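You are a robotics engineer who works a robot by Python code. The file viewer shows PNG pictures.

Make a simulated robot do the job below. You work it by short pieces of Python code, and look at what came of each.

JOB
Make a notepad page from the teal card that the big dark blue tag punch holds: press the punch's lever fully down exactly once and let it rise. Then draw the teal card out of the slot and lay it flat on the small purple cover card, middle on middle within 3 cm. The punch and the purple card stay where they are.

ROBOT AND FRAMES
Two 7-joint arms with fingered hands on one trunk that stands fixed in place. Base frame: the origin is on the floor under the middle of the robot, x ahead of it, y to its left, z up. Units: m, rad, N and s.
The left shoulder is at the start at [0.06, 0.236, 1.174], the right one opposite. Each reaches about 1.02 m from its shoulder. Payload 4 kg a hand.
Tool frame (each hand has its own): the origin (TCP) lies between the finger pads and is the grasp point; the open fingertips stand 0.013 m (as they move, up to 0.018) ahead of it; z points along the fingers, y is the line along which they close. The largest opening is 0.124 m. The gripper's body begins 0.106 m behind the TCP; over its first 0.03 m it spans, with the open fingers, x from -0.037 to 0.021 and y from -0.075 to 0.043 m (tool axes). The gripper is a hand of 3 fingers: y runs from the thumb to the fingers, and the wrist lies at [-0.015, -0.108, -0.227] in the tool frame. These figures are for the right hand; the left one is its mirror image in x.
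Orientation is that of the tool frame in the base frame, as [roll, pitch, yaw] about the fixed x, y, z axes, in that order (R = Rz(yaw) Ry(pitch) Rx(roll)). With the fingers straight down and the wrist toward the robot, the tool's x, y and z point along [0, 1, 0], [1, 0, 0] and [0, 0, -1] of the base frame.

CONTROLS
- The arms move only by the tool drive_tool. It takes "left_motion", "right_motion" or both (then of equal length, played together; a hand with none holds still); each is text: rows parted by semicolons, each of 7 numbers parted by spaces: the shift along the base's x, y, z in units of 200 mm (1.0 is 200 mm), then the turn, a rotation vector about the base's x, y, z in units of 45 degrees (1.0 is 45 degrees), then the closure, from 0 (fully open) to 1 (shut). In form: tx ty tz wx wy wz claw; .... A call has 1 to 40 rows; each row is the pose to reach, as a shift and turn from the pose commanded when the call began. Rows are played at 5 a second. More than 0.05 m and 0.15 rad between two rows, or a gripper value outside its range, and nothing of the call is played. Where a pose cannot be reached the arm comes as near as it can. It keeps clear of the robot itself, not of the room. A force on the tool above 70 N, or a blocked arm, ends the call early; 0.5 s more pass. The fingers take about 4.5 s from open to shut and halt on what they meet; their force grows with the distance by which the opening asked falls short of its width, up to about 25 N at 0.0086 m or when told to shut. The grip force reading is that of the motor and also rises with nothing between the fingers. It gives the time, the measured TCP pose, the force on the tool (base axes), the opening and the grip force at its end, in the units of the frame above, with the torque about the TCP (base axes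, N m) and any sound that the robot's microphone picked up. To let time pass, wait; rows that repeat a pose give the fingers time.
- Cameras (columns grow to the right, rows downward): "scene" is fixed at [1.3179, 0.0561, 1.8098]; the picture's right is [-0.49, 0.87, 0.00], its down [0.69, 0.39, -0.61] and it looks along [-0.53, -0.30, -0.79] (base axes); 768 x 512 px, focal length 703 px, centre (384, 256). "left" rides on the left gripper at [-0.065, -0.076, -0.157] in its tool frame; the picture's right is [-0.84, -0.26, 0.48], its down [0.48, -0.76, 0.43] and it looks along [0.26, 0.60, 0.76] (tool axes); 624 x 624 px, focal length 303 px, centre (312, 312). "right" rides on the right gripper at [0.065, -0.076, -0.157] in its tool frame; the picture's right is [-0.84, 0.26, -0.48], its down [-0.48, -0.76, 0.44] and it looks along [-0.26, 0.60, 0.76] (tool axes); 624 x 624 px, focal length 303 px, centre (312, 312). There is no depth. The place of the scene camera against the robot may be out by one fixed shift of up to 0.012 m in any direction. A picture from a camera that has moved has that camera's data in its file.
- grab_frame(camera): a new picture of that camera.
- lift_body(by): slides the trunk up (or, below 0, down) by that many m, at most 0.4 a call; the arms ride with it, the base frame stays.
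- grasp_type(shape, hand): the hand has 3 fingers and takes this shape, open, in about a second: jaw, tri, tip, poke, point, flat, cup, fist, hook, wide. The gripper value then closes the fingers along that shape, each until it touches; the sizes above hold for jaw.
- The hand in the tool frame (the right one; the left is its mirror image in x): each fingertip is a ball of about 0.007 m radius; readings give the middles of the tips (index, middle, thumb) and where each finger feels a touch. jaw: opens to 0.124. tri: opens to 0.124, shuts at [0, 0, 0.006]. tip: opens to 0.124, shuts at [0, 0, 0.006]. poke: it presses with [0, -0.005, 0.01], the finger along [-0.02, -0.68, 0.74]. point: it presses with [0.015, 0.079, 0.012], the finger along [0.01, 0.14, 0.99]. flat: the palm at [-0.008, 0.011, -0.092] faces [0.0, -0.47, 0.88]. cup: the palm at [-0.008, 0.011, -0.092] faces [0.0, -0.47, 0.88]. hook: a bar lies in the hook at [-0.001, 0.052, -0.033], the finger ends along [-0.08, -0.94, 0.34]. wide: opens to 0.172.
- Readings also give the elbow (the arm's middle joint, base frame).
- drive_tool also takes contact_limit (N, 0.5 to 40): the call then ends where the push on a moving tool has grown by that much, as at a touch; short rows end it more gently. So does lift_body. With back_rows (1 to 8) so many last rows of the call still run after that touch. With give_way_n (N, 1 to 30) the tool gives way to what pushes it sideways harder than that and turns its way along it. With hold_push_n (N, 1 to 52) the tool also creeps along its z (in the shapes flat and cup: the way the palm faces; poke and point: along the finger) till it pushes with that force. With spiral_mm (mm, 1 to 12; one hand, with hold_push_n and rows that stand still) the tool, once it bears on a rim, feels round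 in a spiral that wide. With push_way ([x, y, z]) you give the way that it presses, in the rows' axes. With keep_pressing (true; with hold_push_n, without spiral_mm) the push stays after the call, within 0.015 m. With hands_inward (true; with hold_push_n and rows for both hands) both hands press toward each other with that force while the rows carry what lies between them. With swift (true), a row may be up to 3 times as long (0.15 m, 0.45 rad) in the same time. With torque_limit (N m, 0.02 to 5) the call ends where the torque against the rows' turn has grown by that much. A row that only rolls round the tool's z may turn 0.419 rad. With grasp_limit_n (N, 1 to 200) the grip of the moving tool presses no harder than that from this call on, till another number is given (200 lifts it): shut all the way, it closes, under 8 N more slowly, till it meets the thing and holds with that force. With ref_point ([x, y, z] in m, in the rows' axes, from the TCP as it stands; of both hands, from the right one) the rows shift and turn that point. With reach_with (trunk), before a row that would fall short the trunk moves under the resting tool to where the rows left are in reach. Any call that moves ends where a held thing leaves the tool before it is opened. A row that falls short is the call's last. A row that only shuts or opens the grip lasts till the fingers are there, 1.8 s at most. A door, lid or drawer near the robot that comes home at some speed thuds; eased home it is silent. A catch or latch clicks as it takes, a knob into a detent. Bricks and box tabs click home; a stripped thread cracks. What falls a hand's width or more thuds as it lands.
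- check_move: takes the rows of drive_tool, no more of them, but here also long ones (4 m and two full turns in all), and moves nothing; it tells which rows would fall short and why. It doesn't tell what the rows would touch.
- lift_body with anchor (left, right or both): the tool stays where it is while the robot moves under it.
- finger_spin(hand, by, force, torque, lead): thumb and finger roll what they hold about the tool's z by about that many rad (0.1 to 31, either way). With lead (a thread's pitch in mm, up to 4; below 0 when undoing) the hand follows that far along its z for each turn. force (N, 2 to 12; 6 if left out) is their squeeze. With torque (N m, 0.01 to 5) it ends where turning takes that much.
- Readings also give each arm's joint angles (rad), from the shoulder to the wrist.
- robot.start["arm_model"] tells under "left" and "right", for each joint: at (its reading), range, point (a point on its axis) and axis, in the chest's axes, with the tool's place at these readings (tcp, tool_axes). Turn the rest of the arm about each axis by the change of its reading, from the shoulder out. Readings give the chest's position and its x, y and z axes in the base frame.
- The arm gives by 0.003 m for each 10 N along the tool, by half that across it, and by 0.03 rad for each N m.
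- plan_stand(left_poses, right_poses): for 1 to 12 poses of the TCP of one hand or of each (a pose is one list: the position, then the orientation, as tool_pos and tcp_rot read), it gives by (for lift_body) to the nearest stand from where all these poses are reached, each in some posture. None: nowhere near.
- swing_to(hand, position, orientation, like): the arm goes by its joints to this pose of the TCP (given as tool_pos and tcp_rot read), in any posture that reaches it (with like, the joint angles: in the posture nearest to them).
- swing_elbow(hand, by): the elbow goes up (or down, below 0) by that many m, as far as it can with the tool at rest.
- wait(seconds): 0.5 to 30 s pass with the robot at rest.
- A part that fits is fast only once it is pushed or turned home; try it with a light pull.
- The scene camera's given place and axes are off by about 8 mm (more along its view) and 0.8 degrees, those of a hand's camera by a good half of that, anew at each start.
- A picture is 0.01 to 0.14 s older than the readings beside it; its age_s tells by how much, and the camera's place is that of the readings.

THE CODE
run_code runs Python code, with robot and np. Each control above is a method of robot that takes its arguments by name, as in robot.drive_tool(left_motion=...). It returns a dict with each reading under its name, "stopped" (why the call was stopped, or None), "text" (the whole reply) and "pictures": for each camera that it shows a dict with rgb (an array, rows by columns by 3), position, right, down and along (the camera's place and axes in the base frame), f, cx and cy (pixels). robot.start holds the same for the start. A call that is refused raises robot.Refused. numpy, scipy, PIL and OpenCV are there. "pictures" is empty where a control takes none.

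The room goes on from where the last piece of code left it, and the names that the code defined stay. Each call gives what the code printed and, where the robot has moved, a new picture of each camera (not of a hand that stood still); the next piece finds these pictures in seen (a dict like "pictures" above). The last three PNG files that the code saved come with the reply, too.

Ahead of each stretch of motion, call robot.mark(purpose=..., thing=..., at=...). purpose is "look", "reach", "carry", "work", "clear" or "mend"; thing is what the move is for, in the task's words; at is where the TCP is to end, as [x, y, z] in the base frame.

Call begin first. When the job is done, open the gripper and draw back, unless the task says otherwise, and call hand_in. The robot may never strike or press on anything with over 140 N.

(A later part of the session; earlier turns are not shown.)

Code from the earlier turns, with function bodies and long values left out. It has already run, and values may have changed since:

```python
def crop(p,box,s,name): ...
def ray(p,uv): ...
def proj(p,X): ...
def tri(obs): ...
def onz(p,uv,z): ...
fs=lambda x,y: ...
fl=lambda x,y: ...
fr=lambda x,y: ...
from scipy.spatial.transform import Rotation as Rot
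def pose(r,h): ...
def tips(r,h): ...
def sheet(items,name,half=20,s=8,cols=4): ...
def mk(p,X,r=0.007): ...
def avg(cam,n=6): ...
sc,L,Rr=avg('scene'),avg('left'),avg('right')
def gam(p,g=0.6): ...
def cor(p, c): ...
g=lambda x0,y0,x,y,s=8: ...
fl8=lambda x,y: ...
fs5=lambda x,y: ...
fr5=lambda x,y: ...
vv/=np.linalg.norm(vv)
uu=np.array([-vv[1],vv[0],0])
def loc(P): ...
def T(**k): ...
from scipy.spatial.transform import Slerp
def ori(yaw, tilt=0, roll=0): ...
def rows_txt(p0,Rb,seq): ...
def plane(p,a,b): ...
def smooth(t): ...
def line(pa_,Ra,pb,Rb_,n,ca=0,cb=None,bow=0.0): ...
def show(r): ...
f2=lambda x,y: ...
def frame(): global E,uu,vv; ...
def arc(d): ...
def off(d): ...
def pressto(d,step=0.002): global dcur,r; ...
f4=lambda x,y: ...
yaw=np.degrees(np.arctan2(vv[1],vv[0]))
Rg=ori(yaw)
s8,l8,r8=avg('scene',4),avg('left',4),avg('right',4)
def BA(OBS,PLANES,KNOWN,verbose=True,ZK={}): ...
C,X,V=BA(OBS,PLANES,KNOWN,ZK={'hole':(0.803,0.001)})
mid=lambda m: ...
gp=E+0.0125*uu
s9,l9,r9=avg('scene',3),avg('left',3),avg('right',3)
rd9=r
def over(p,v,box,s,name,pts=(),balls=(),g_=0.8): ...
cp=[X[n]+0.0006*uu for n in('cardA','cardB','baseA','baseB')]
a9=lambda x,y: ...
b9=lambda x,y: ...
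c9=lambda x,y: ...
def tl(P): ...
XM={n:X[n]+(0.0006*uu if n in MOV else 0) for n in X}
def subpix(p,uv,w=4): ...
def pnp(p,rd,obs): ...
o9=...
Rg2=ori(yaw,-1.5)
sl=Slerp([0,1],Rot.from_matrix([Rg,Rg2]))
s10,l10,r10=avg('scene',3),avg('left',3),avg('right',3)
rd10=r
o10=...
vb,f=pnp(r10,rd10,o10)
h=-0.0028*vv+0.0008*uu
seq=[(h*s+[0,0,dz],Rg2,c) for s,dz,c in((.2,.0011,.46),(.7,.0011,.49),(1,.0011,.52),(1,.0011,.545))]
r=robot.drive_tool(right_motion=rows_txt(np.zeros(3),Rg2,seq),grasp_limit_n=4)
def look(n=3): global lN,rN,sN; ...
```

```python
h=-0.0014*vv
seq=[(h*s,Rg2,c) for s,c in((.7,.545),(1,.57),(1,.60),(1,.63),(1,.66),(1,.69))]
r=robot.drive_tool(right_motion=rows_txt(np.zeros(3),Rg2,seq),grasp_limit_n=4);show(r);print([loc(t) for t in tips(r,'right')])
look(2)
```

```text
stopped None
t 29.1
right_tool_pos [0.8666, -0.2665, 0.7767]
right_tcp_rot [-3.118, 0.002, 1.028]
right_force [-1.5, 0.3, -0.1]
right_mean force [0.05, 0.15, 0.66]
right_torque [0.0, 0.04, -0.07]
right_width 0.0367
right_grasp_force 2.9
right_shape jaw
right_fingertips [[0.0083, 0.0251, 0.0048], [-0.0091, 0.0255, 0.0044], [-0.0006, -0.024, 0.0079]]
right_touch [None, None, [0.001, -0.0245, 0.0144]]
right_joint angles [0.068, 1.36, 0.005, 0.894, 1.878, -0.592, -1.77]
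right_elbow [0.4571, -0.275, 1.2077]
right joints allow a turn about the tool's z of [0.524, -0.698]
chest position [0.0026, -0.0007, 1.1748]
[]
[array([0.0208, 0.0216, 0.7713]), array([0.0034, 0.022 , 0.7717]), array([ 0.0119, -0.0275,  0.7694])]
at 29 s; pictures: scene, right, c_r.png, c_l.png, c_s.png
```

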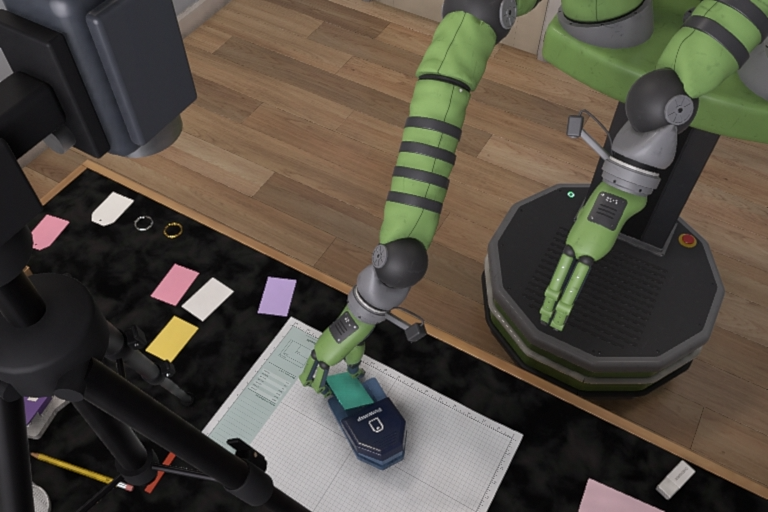

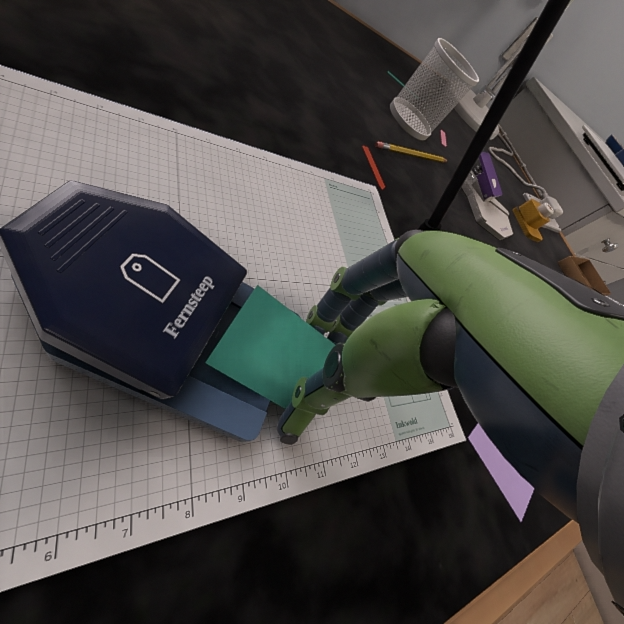

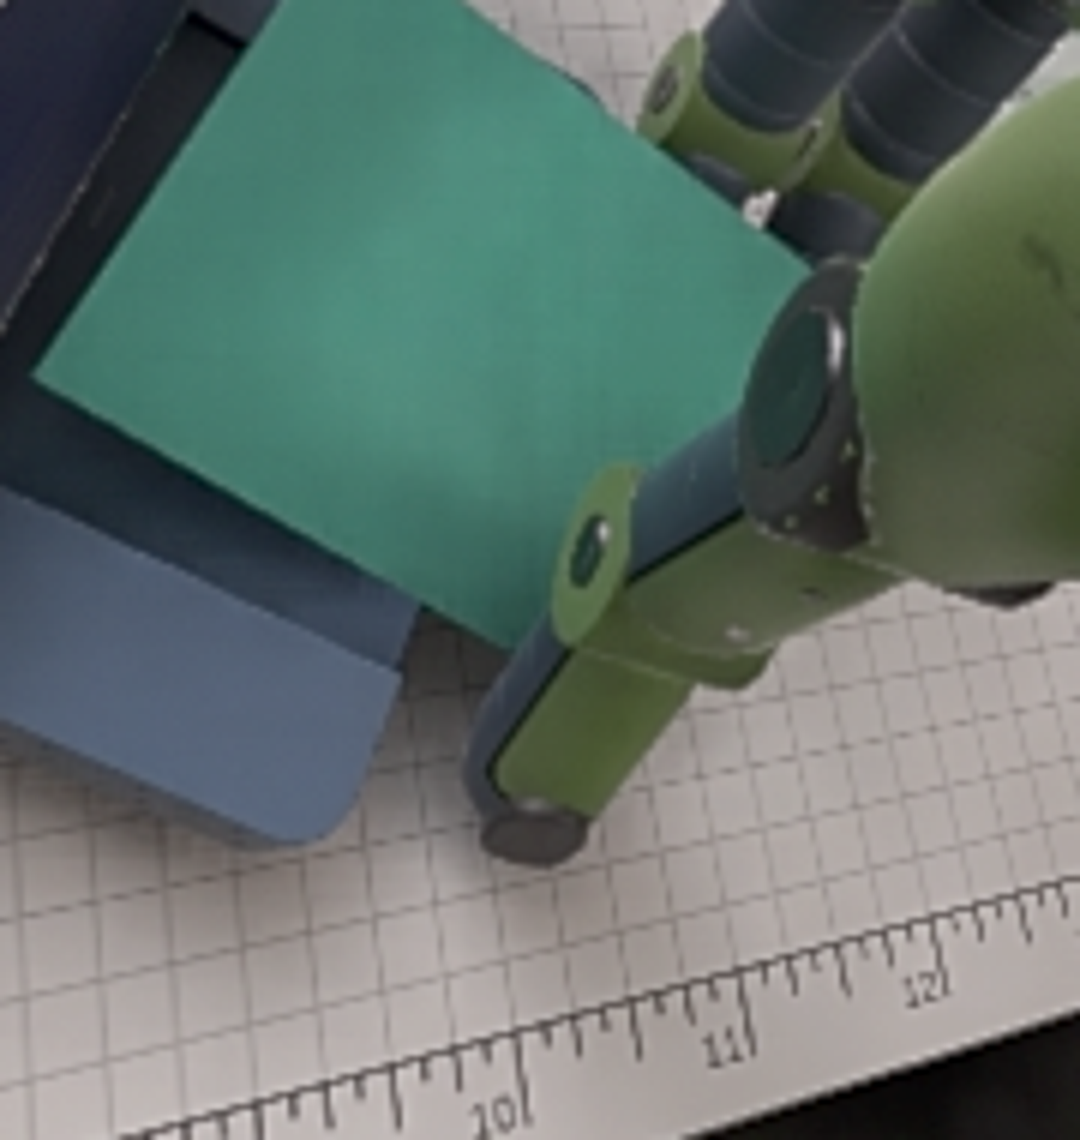

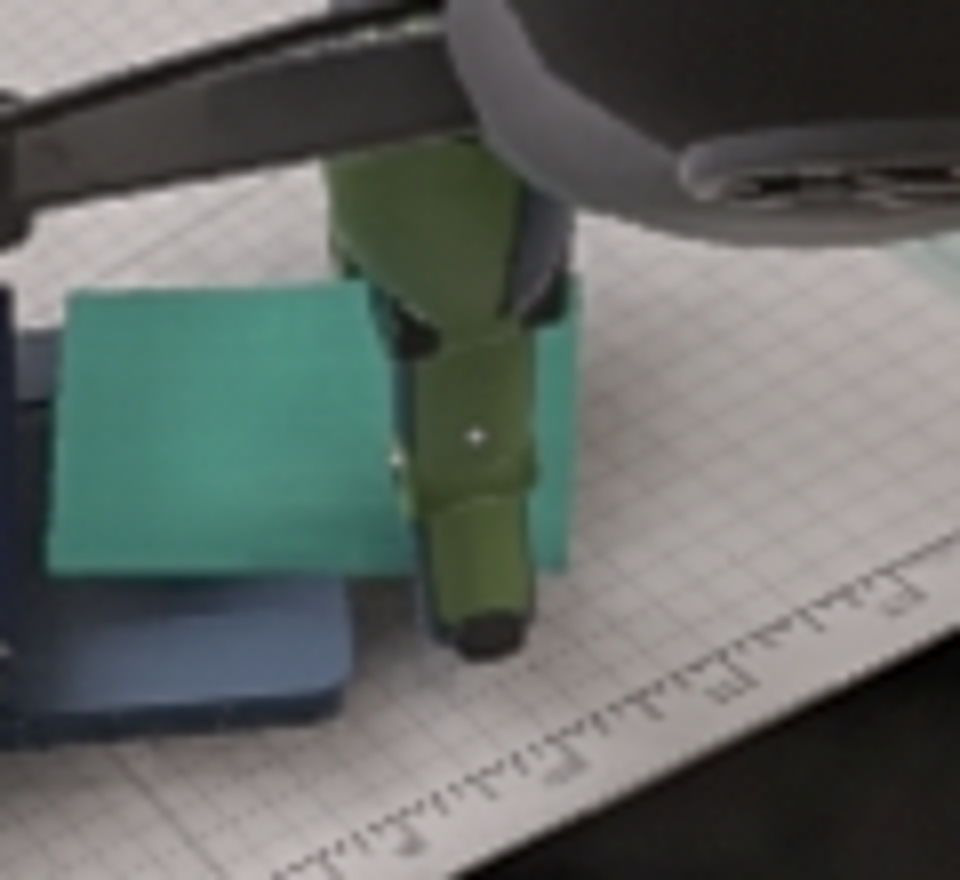

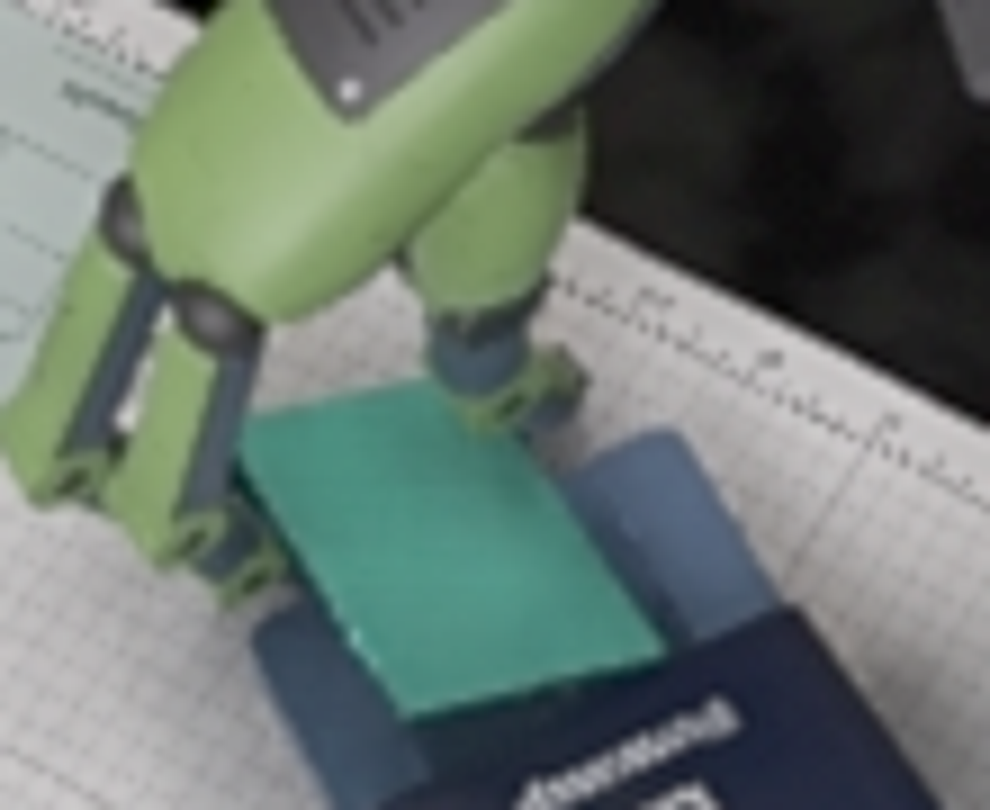

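```python
s11,l11,r11=avg('scene',4),avg('left',4),avg('right',4);rd11=r
o11={'hole':(137,268),'baseA':a9(402,674),'matFR':subpix(r11,(375,186)),'pur1':subpix(r11,(468,438),2),'pur4':subpix(r11,(521,521))}
vb,f=pnp(r11,rd11,o11)
vl=cor(l11,C['left']);dl=proj(vl,XM['baseA'])-b9(348,606);print(dl)
sN9=lambda x,y:np.array((300+x/9,330+y/9))
c1=subpix(r11,(258,287),3);print(c1)
C1,e=tri([(vb,np.array((258,286.5))),(vl,b9(68,295)+dl),(V['s0'],sN9(402,718))]);print('far inner',loc(C1),e)
C2,e=tri([(vb,a9(32,374)),(vl,b9(48,572)+dl),(V['s0'],sN9(667,652))]);print('near inner',loc(C2),e)
CB,e=tri([(vl,b9(581,277)+dl),(V['s0'],sN9(222,420))]);print('far outer',loc(CB),e)
CA=CB+C2-C1;print('near outer',loc(CA),(proj(vl,CA)-dl-[480,180])*8,np.linalg.norm(C1-C2),np.linalg.norm(C1-CB))
crop(gam(r11,.7),(185,255,385,455),6,'c_r.png')
crop(gam(s11,.7),(295,345,395,425),11,'c_s.png')
crop(gam(Rr,.6),(145,150,225,220),12,'c_l.png')
```

```text
{'hole': [0.4, -0.2], 'baseA': [-0.6, 0.6], 'matFR': [-0.1, -0.1], 'pur1': [0.3, -2.1], 'pur4': [-0.1, 0.4]}
tcp err [0.0014 0.0021 0.001 ] rot [ 0.0018 -0.0029 -0.0002]
tips [[0.0233, 0.0218, 0.7724], [0.0059, 0.0222, 0.7727], [0.0144, -0.0274, 0.7703]]
[-0.94394039 -0.66877976]
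[257.77338 284.80023]
far inner [0.0693 0.0307 0.798 ] [array([-0.2, -0.6]), array([0.3, 0. ]), array([0.1, 0.1])]
near inner [ 0.0738 -0.0178  0.7824] [array([-0.1, -0.4]), array([0.1, 0.1]), array([0.1, 0. ])]
far outer [-0.0043  0.03    0.7824] [array([-0.2,  0. ]), array([-0., -0.])]
near outer [ 2.000e-04 -1.850e-02  7.669e-01] [562.15376545 572.80332663] 0.05113054371116463 0.0752219030754232
at 29 s; pictures: c_r.png, c_s.png, c_l.png
```

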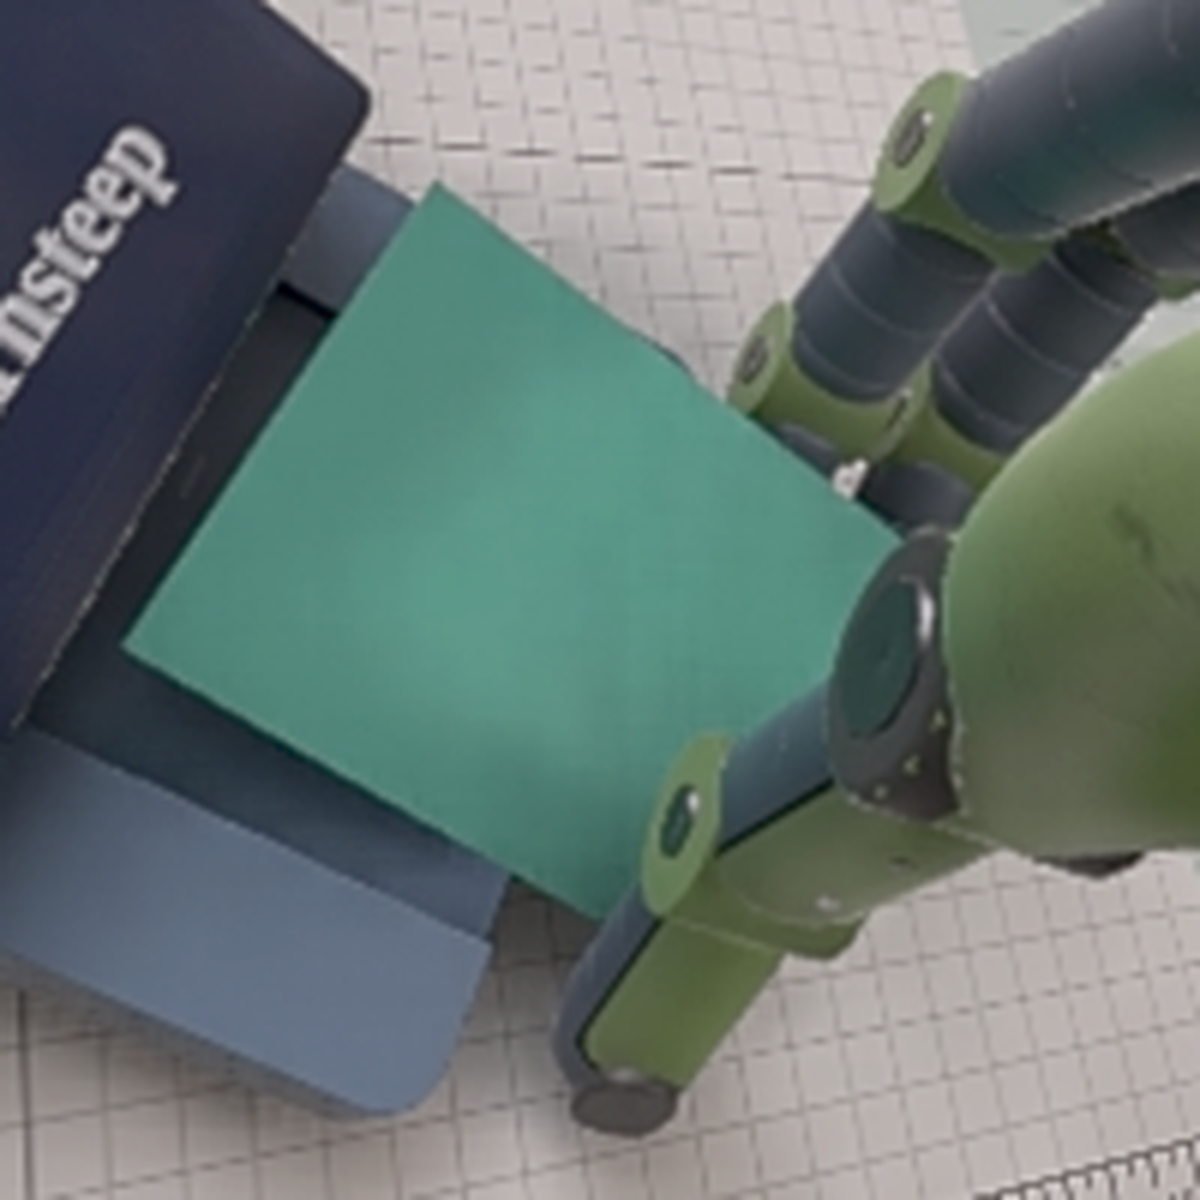

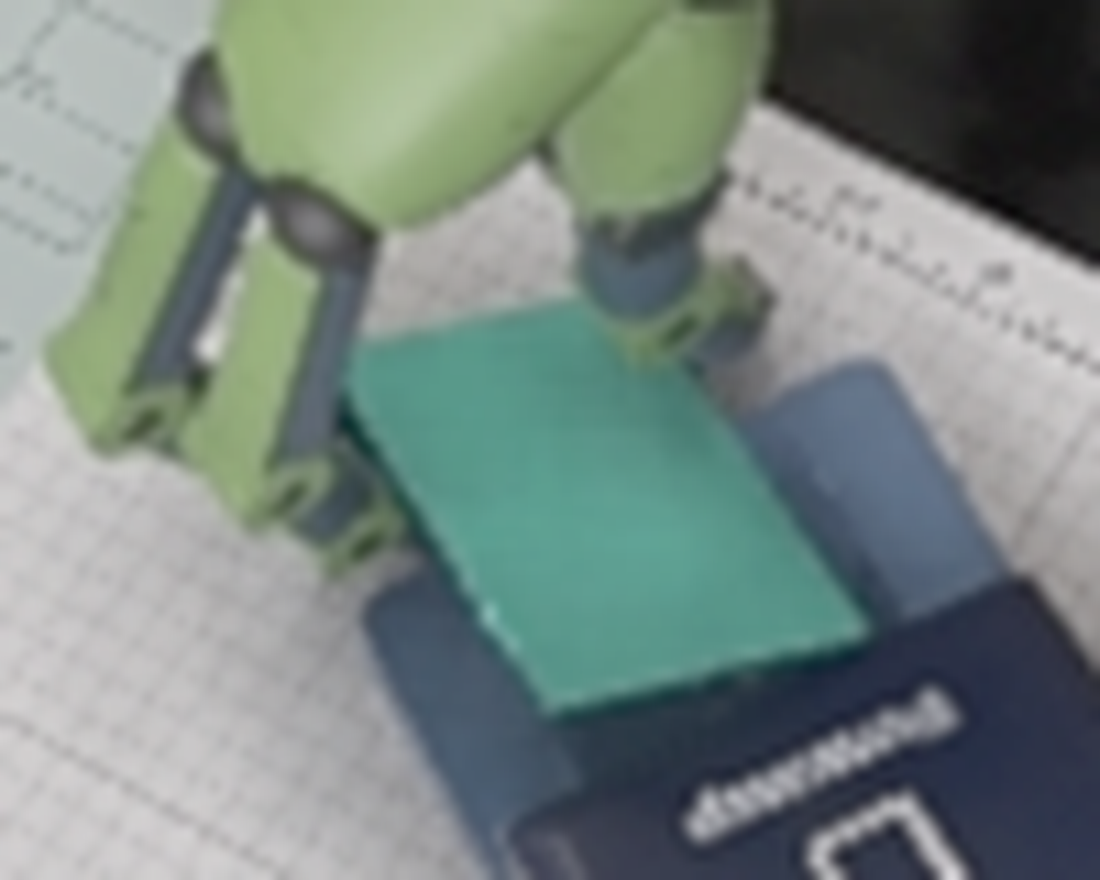

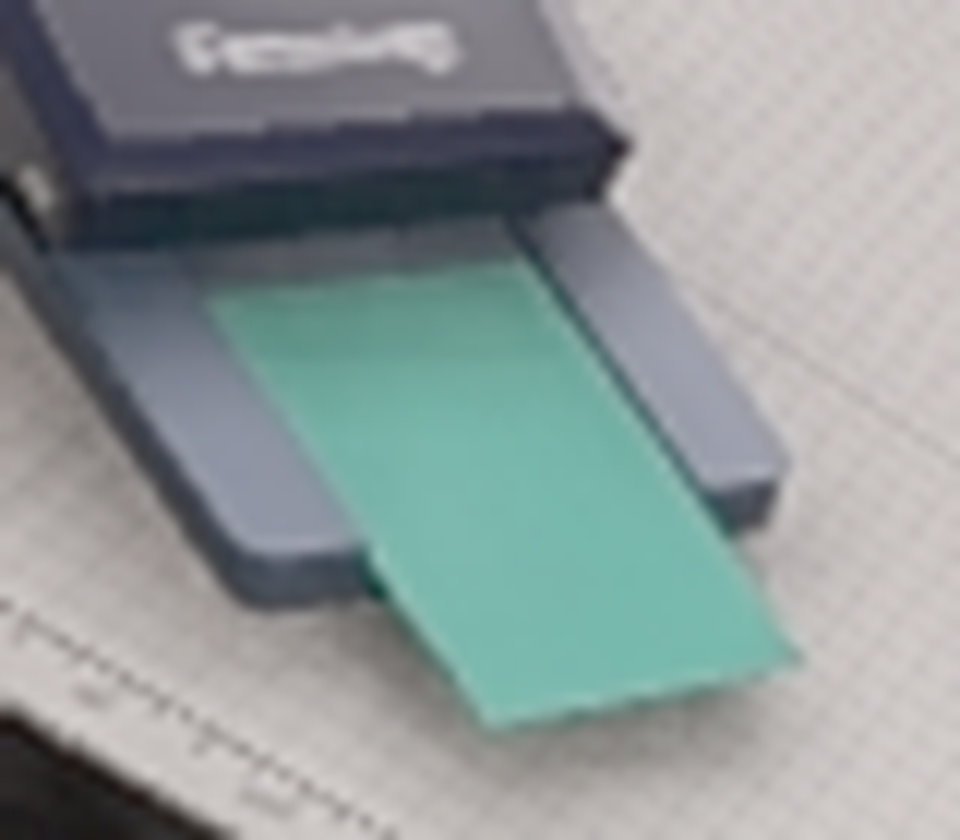

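```python
for a in((205,297),(530,260)): print('start end',loc(onz(V['r0'],(145+a[0]/12,150+a[1]/12),0.7723)))
print('r9 visible end',loc(onz(pnp(r9,rd9,o9)[0],a9(130,120),0.7723)))
for nm,cs in(('pink',((226,65),(349,116),(230,281),(102,230))),('white',((414,135),(521,207),(364,358),(256,283)))):
    Q=[onz(V['s0'],fs5(*c),0.7605) for c in cs];print(nm,np.round(np.mean(Q,0),3),[round(np.linalg.norm(Q[i]-Q[i-1]),4) for i in range(4)])
for a in((280,285),(30,722),(195,475)): print('tray',loc(onz(vb,(185+a[0]/6,255+a[1]/6),0.7745)),loc(onz(vb,(185+a[0]/6,255+a[1]/6),0.771)))
crop(gam(r11,.4),(165,265,275,415),8,'c_r.png')
crop(gam(l11,.5),(465,200,565,290),11,'c_l.png')
crop(gam(r8,.5),(140,310,300,470),7,'c_s.png')
```

```text
start end [ 0.0763 -0.0229  0.7723]
start end [0.0765 0.0269 0.7723]
{'hole': [0.0, 0.5], 'cardB': [-0.0, -0.2], 'baseA': [-0.1, -0.3], 'baseB': [0.1, -0.4], 'matNR': [2.4, -0.0], 'matFR': [-0.0, -0.1], 'pur1': [-0.4, 1.5], 'pur2': [-0.6, -0.9], 'pur3': [-0.1, -0.3], 'pur4': [0.1, 0.9]}
tcp err [0.0013 0.0004 0.0016] rot [-0.0062 -0.0009 -0.0015]
tips [[0.0207, 0.0381, 0.7947], [0.0049, 0.0382, 0.7948], [0.0135, -0.0433, 0.792]]
r9 visible end [0.0762 0.0265 0.7723]
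pink [ 0.855 -0.638  0.76 ] [np.float64(0.0793), np.float64(0.0541), np.float64(0.0777), np.float64(0.0539)]
white [ 0.851 -0.568  0.76 ] [np.float64(0.0787), np.float64(0.0532), np.float64(0.0782), np.float64(0.0528)]
tray [0.0769 0.0264 0.7745] [0.0768 0.0285 0.771 ]
tray [ 0.077  -0.025   0.7745] [ 0.0769 -0.024   0.771 ]
tray [0.075  0.003  0.7745] [0.0749 0.0046 0.771 ]
at 29 s; pictures: c_r.png, c_l.png, c_s.png
```

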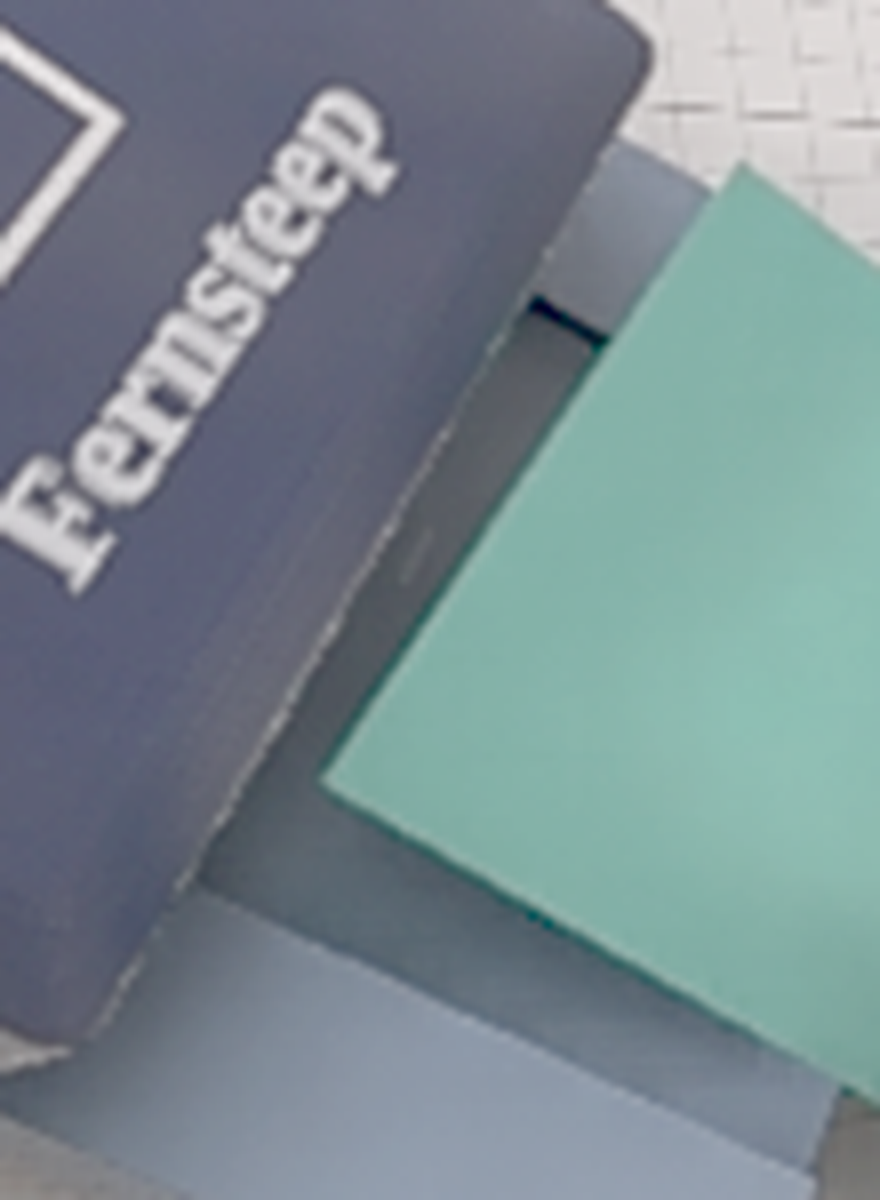

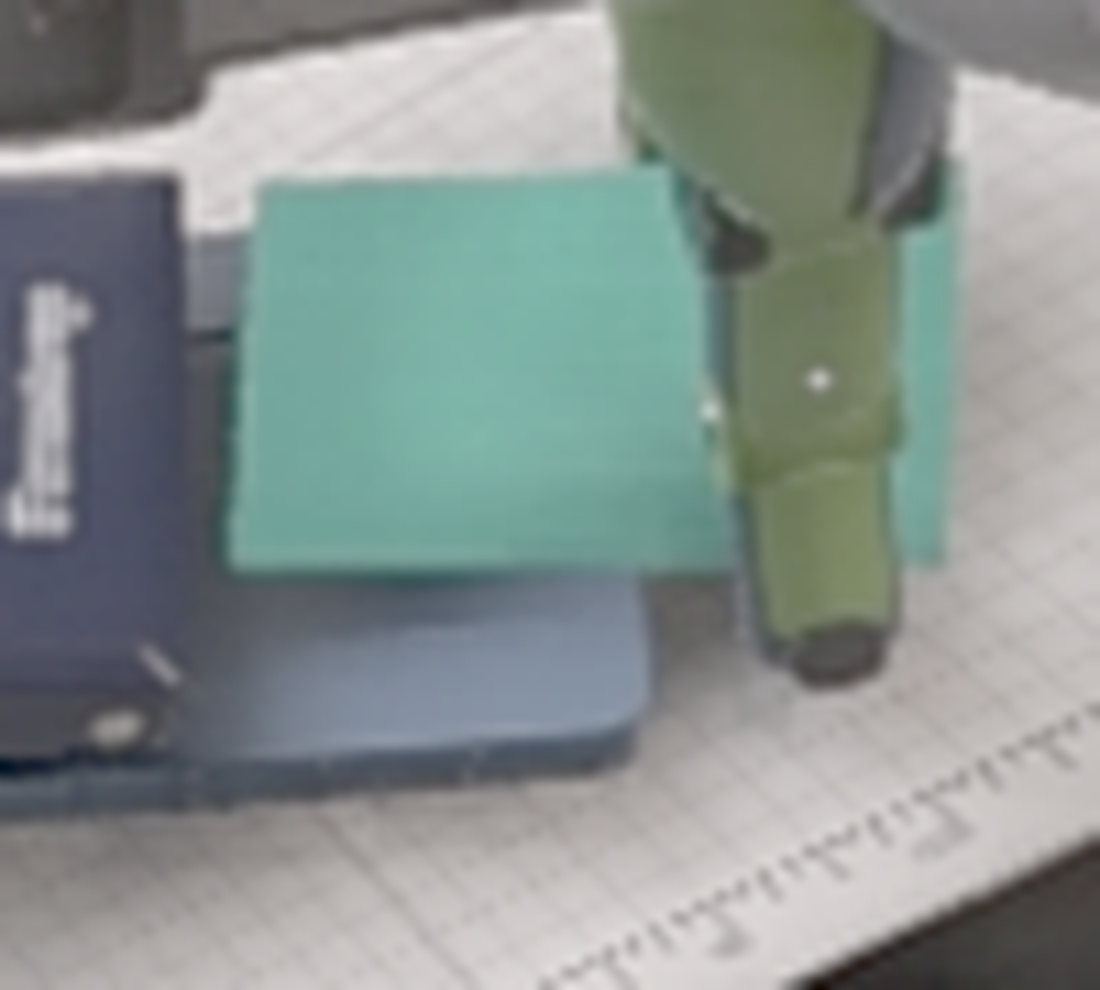

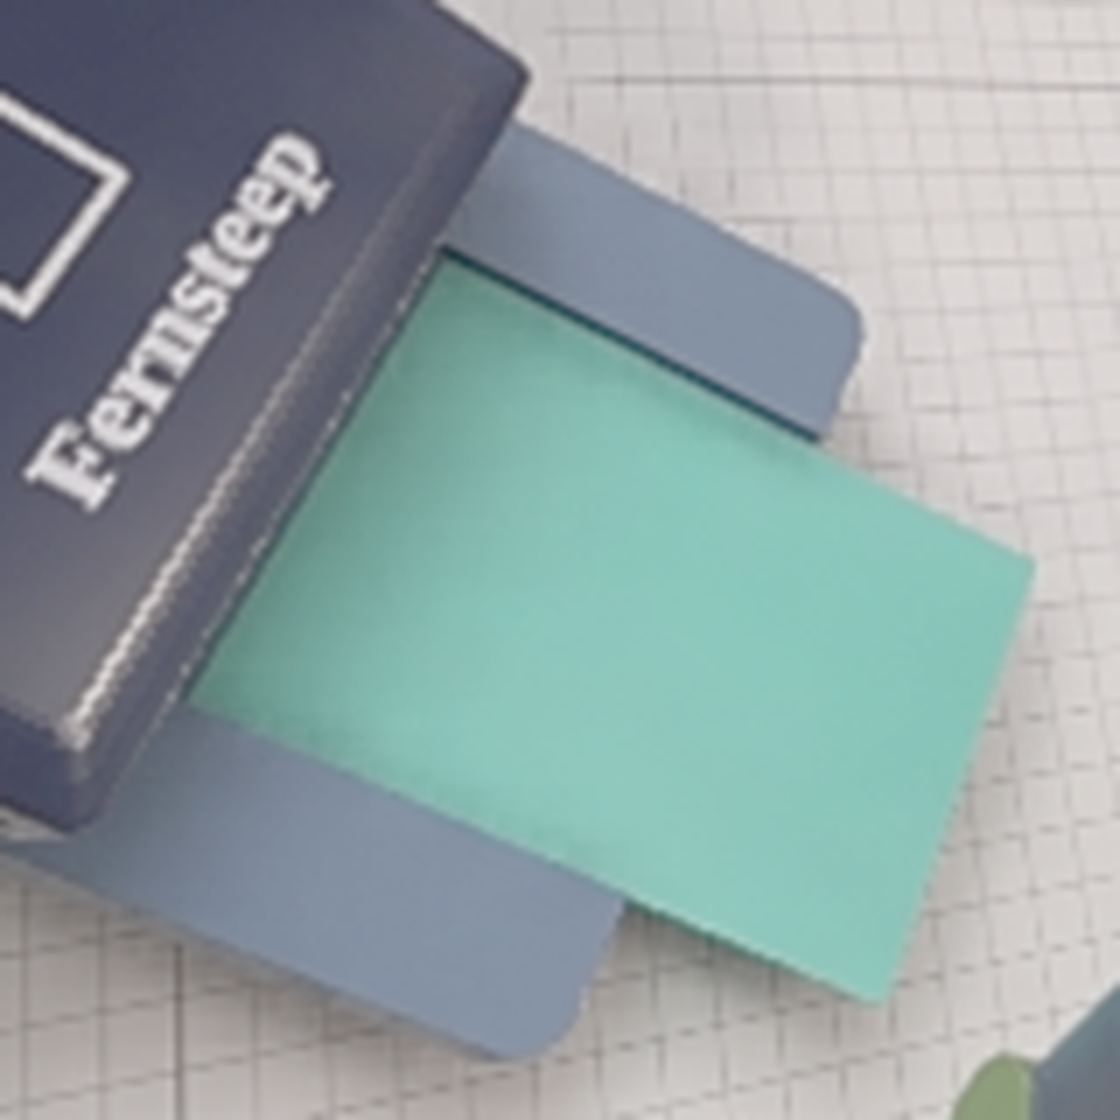

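```python
p0,_=pose(r,'right')
robot.mark(purpose='mend',thing='the teal card',at=[float(x) for x in p0-0.012*vv])
seq=[(-0.0055*vv*i/6,Rg2,0.69+0.13*i/6) for i in range(1,7)]
r=robot.drive_tool(right_motion=rows_txt(np.zeros(3),Rg2,seq));show(r);print([loc(t) for t in tips(r,'right')])
def look(n=2):
    global sN,lN,rN
    sN,lN,rN=avg('scene',n),avg('left',n),avg('right',n)
    over(rN,None,(185,255,385,455),5,'c_r.png')
    over(lN,None,(470,180,590,290),8,'c_l.png')
    over(sN,None,(300,330,410,420),9,'c_s.png')
look()
```

```text
stopped None
t 31.4
right_tool_pos [0.861, -0.264, 0.7774]
right_tcp_rot [-3.116, 0.001, 1.028]
right_force [-0.4, 0.7, 0.5]
right_torque [0.05, 0.02, -0.03]
right_width 0.0201
right_grasp_force 1.4
right_shape jaw
right_fingertips [[0.0081, 0.017, 0.0039], [-0.0088, 0.0176, 0.0037], [0.0009, -0.016, 0.0078]]
right_touch [None, None, [0.0005, -0.0146, 0.0136]]
right_joint angles [0.061, 1.347, -0.005, 0.927, 1.866, -0.583, -1.74]
right_elbow [0.4566, -0.2786, 1.2132]
right joints allow a turn about the tool's z of [0.524, -0.698]
chest position [0.0026, -0.0007, 1.1748]
[]
[array([0.0198, 0.0075, 0.7731]), array([0.0029, 0.0081, 0.7733]), array([ 0.0126, -0.0256,  0.77  ])]
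at 31 s; pictures: scene, right, c_r.png, c_l.png, c_s.png
```

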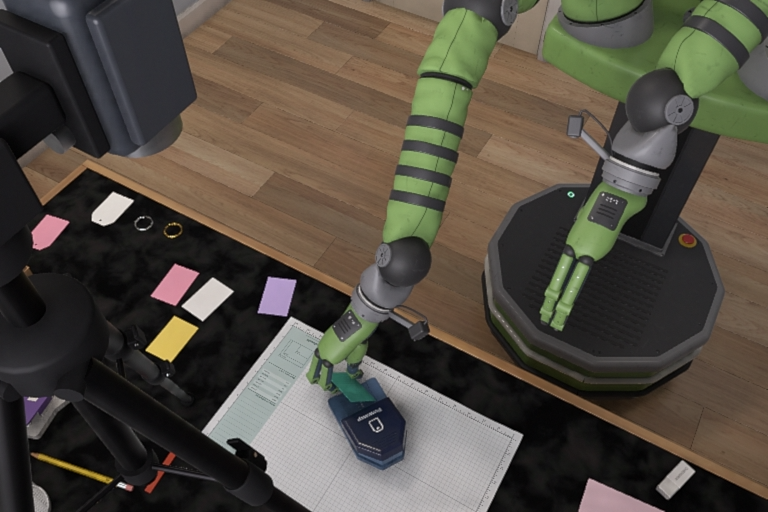

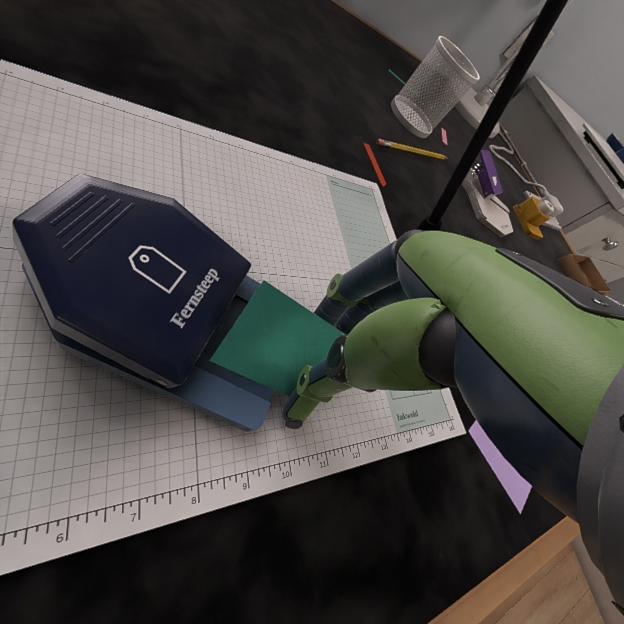

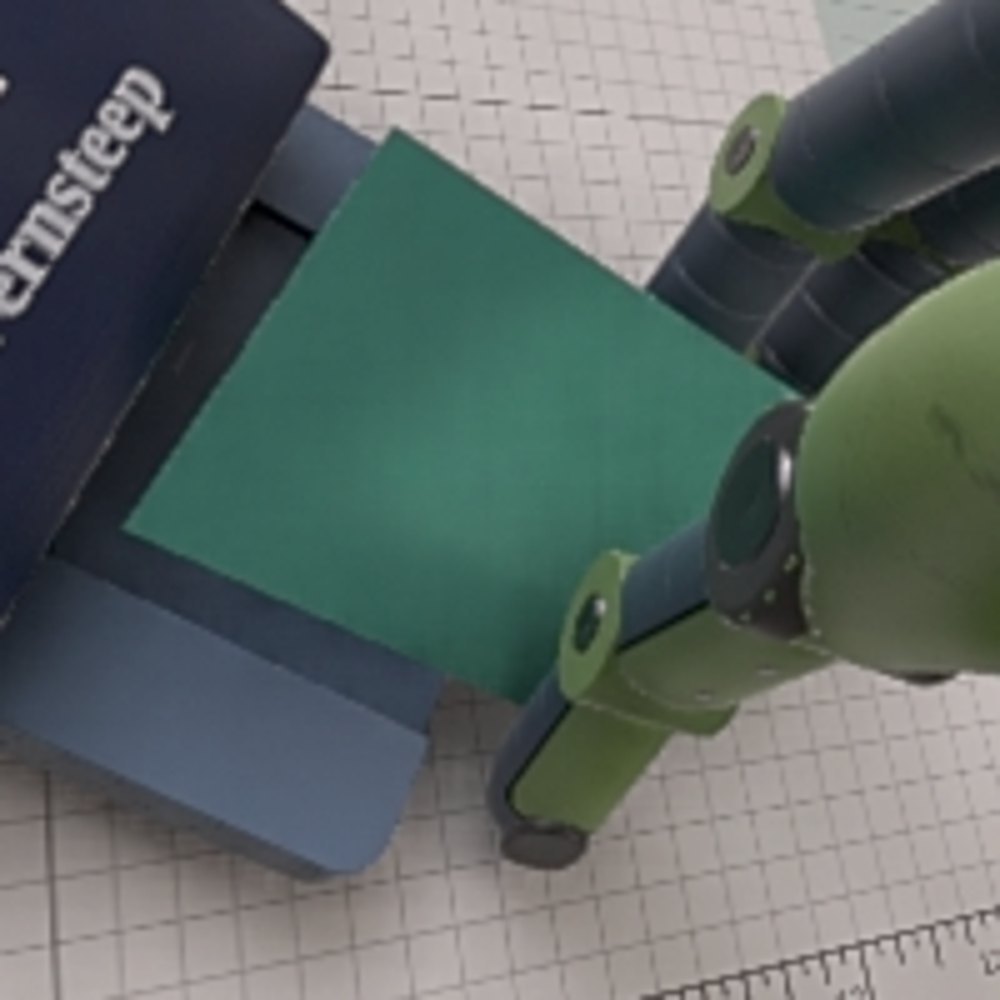

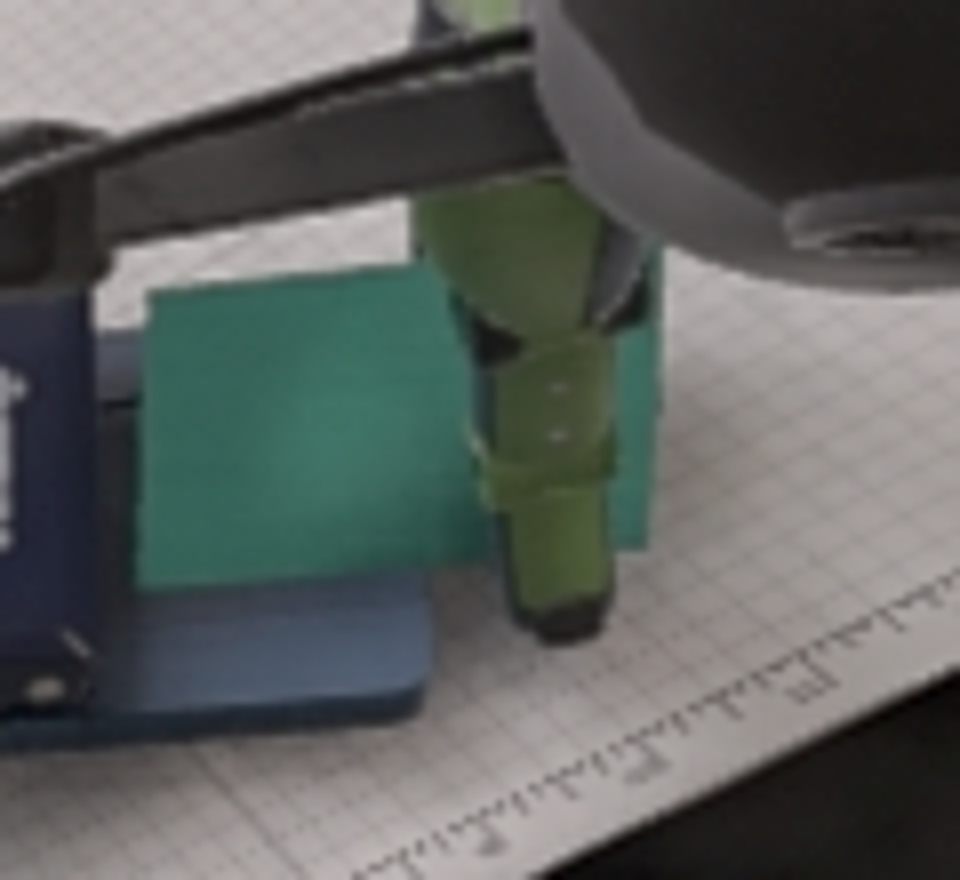

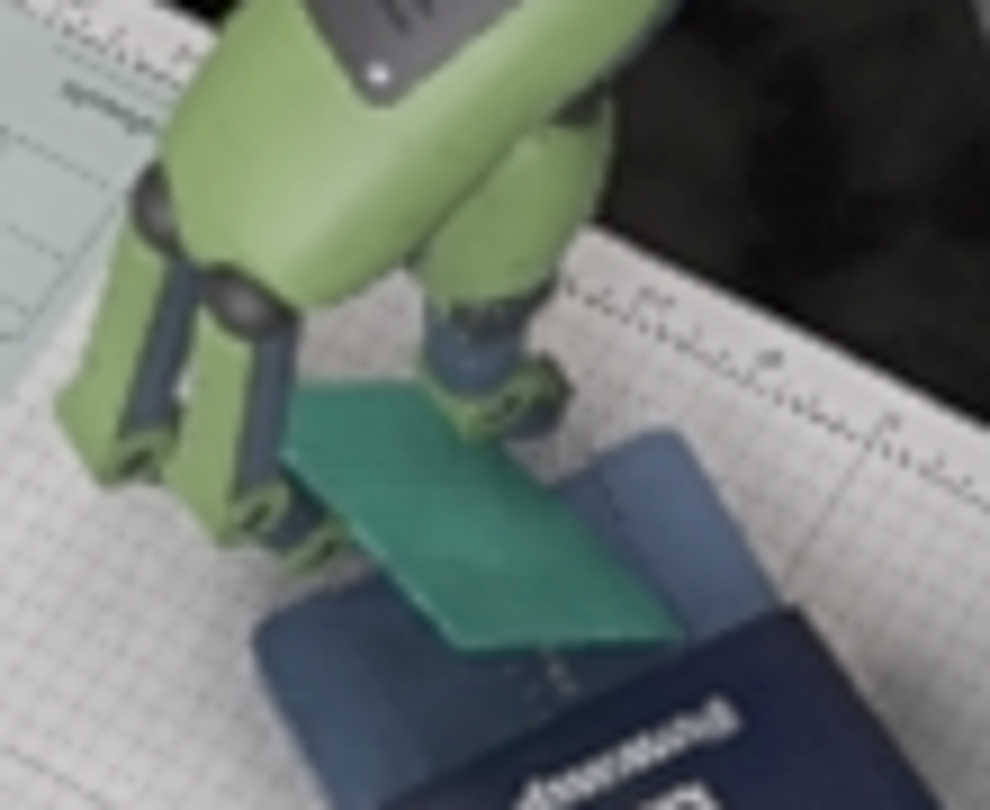

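```python
vb=cor(rN,C['right']);ac=lambda x,y:np.array((185+x/5,255+y/5));bc=lambda x,y:np.array((470+x/8,180+y/8))
dr=proj(vb,XM['baseA'])-ac(428,737);vl=cor(lN,C['left']);dl=proj(vl,XM['baseA'])-b9(348,606)
C1,e=tri([(vb,ac(391,126)+dr),(vl,bc(147,293)+dl),(V['s0'],sN9(455,650))]);print('far inner',loc(C1),e)
C2,e=tri([(vb,ac(121,527)+dr),(vl,bc(138,589)+dl),(V['s0'],sN9(686,638))]);print('near inner',loc(C2),e)
o,d=ray(vl,bc(648,548)+dl)
best=min(((abs((o+d*t-C2)@(C1-C2)),t) for t in np.arange(0.45,0.56,0.0002)));CA=o+d*best[1];print('near outer',loc(CA),np.linalg.norm(CA-C2))
P,e=tri([(vb,ac(520,700)+dr),(V['s0'],sN9(508,452))]);print('near edge at thumb',loc(P),e)
```

```text
far inner [0.069  0.0194 0.8113] [array([ 0.5, -1. ]), array([0.5, 0.1]), array([0.4, 0.3])]
near inner [ 0.0724 -0.022   0.782 ] [array([-0.3, -1.3]), array([0. , 0.4]), array([-0.1, -0.2])]
near outer [ 0.0077 -0.0545  0.825 ] 0.08427844077752022
near edge at thumb [ 0.0189 -0.0147  0.7675] [array([-0.4, -0. ]), array([-0.1, -0.1])]
at 31 s; pictures: none, as the robot has not moved
```

```python
seq=[(-0.0065*vv*i/7,Rg2,0.82+0.18*i/7) for i in range(1,8)]
r=robot.drive_tool(right_motion=rows_txt(np.zeros(3),Rg2,seq),grasp_limit_n=8);show(r);print([loc(t) for t in tips(r,'right')])
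look()
```

```text
stopped None
t 33.7
right_tool_pos [0.8584, -0.2611, 0.7772]
right_tcp_rot [-3.117, 0.003, 1.028]
right_force [0.7, -0.2, 0.4]
right_torque [0.0, 0.02, 0.0]
right_width 0.0003
right_grasp_force 7.8
right_shape jaw
right_fingertips [[0.0072, 0.008, 0.0046], [-0.0087, 0.0086, 0.0049], [-0.0002, -0.005, 0.0073]]
right_touch [[0.0071, 0.003, 0.0028], [-0.0091, 0.0046, 0.0029], [0.0004, 0.0007, 0.0083]]
right_joint angles [0.052, 1.335, -0.017, 0.956, 1.852, -0.574, -1.709]
right_elbow [0.455, -0.2764, 1.2193]
right joints allow a turn about the tool's z of [0.524, -0.698]
chest position [0.0027, -0.0007, 1.1748]
[]
[array([ 0.0201, -0.0053,  0.7724]), array([ 0.0041, -0.0047,  0.7721]), array([ 0.0126, -0.0183,  0.77  ])]
at 34 s; pictures: scene, right, c_r.png, c_l.png, c_s.png
```

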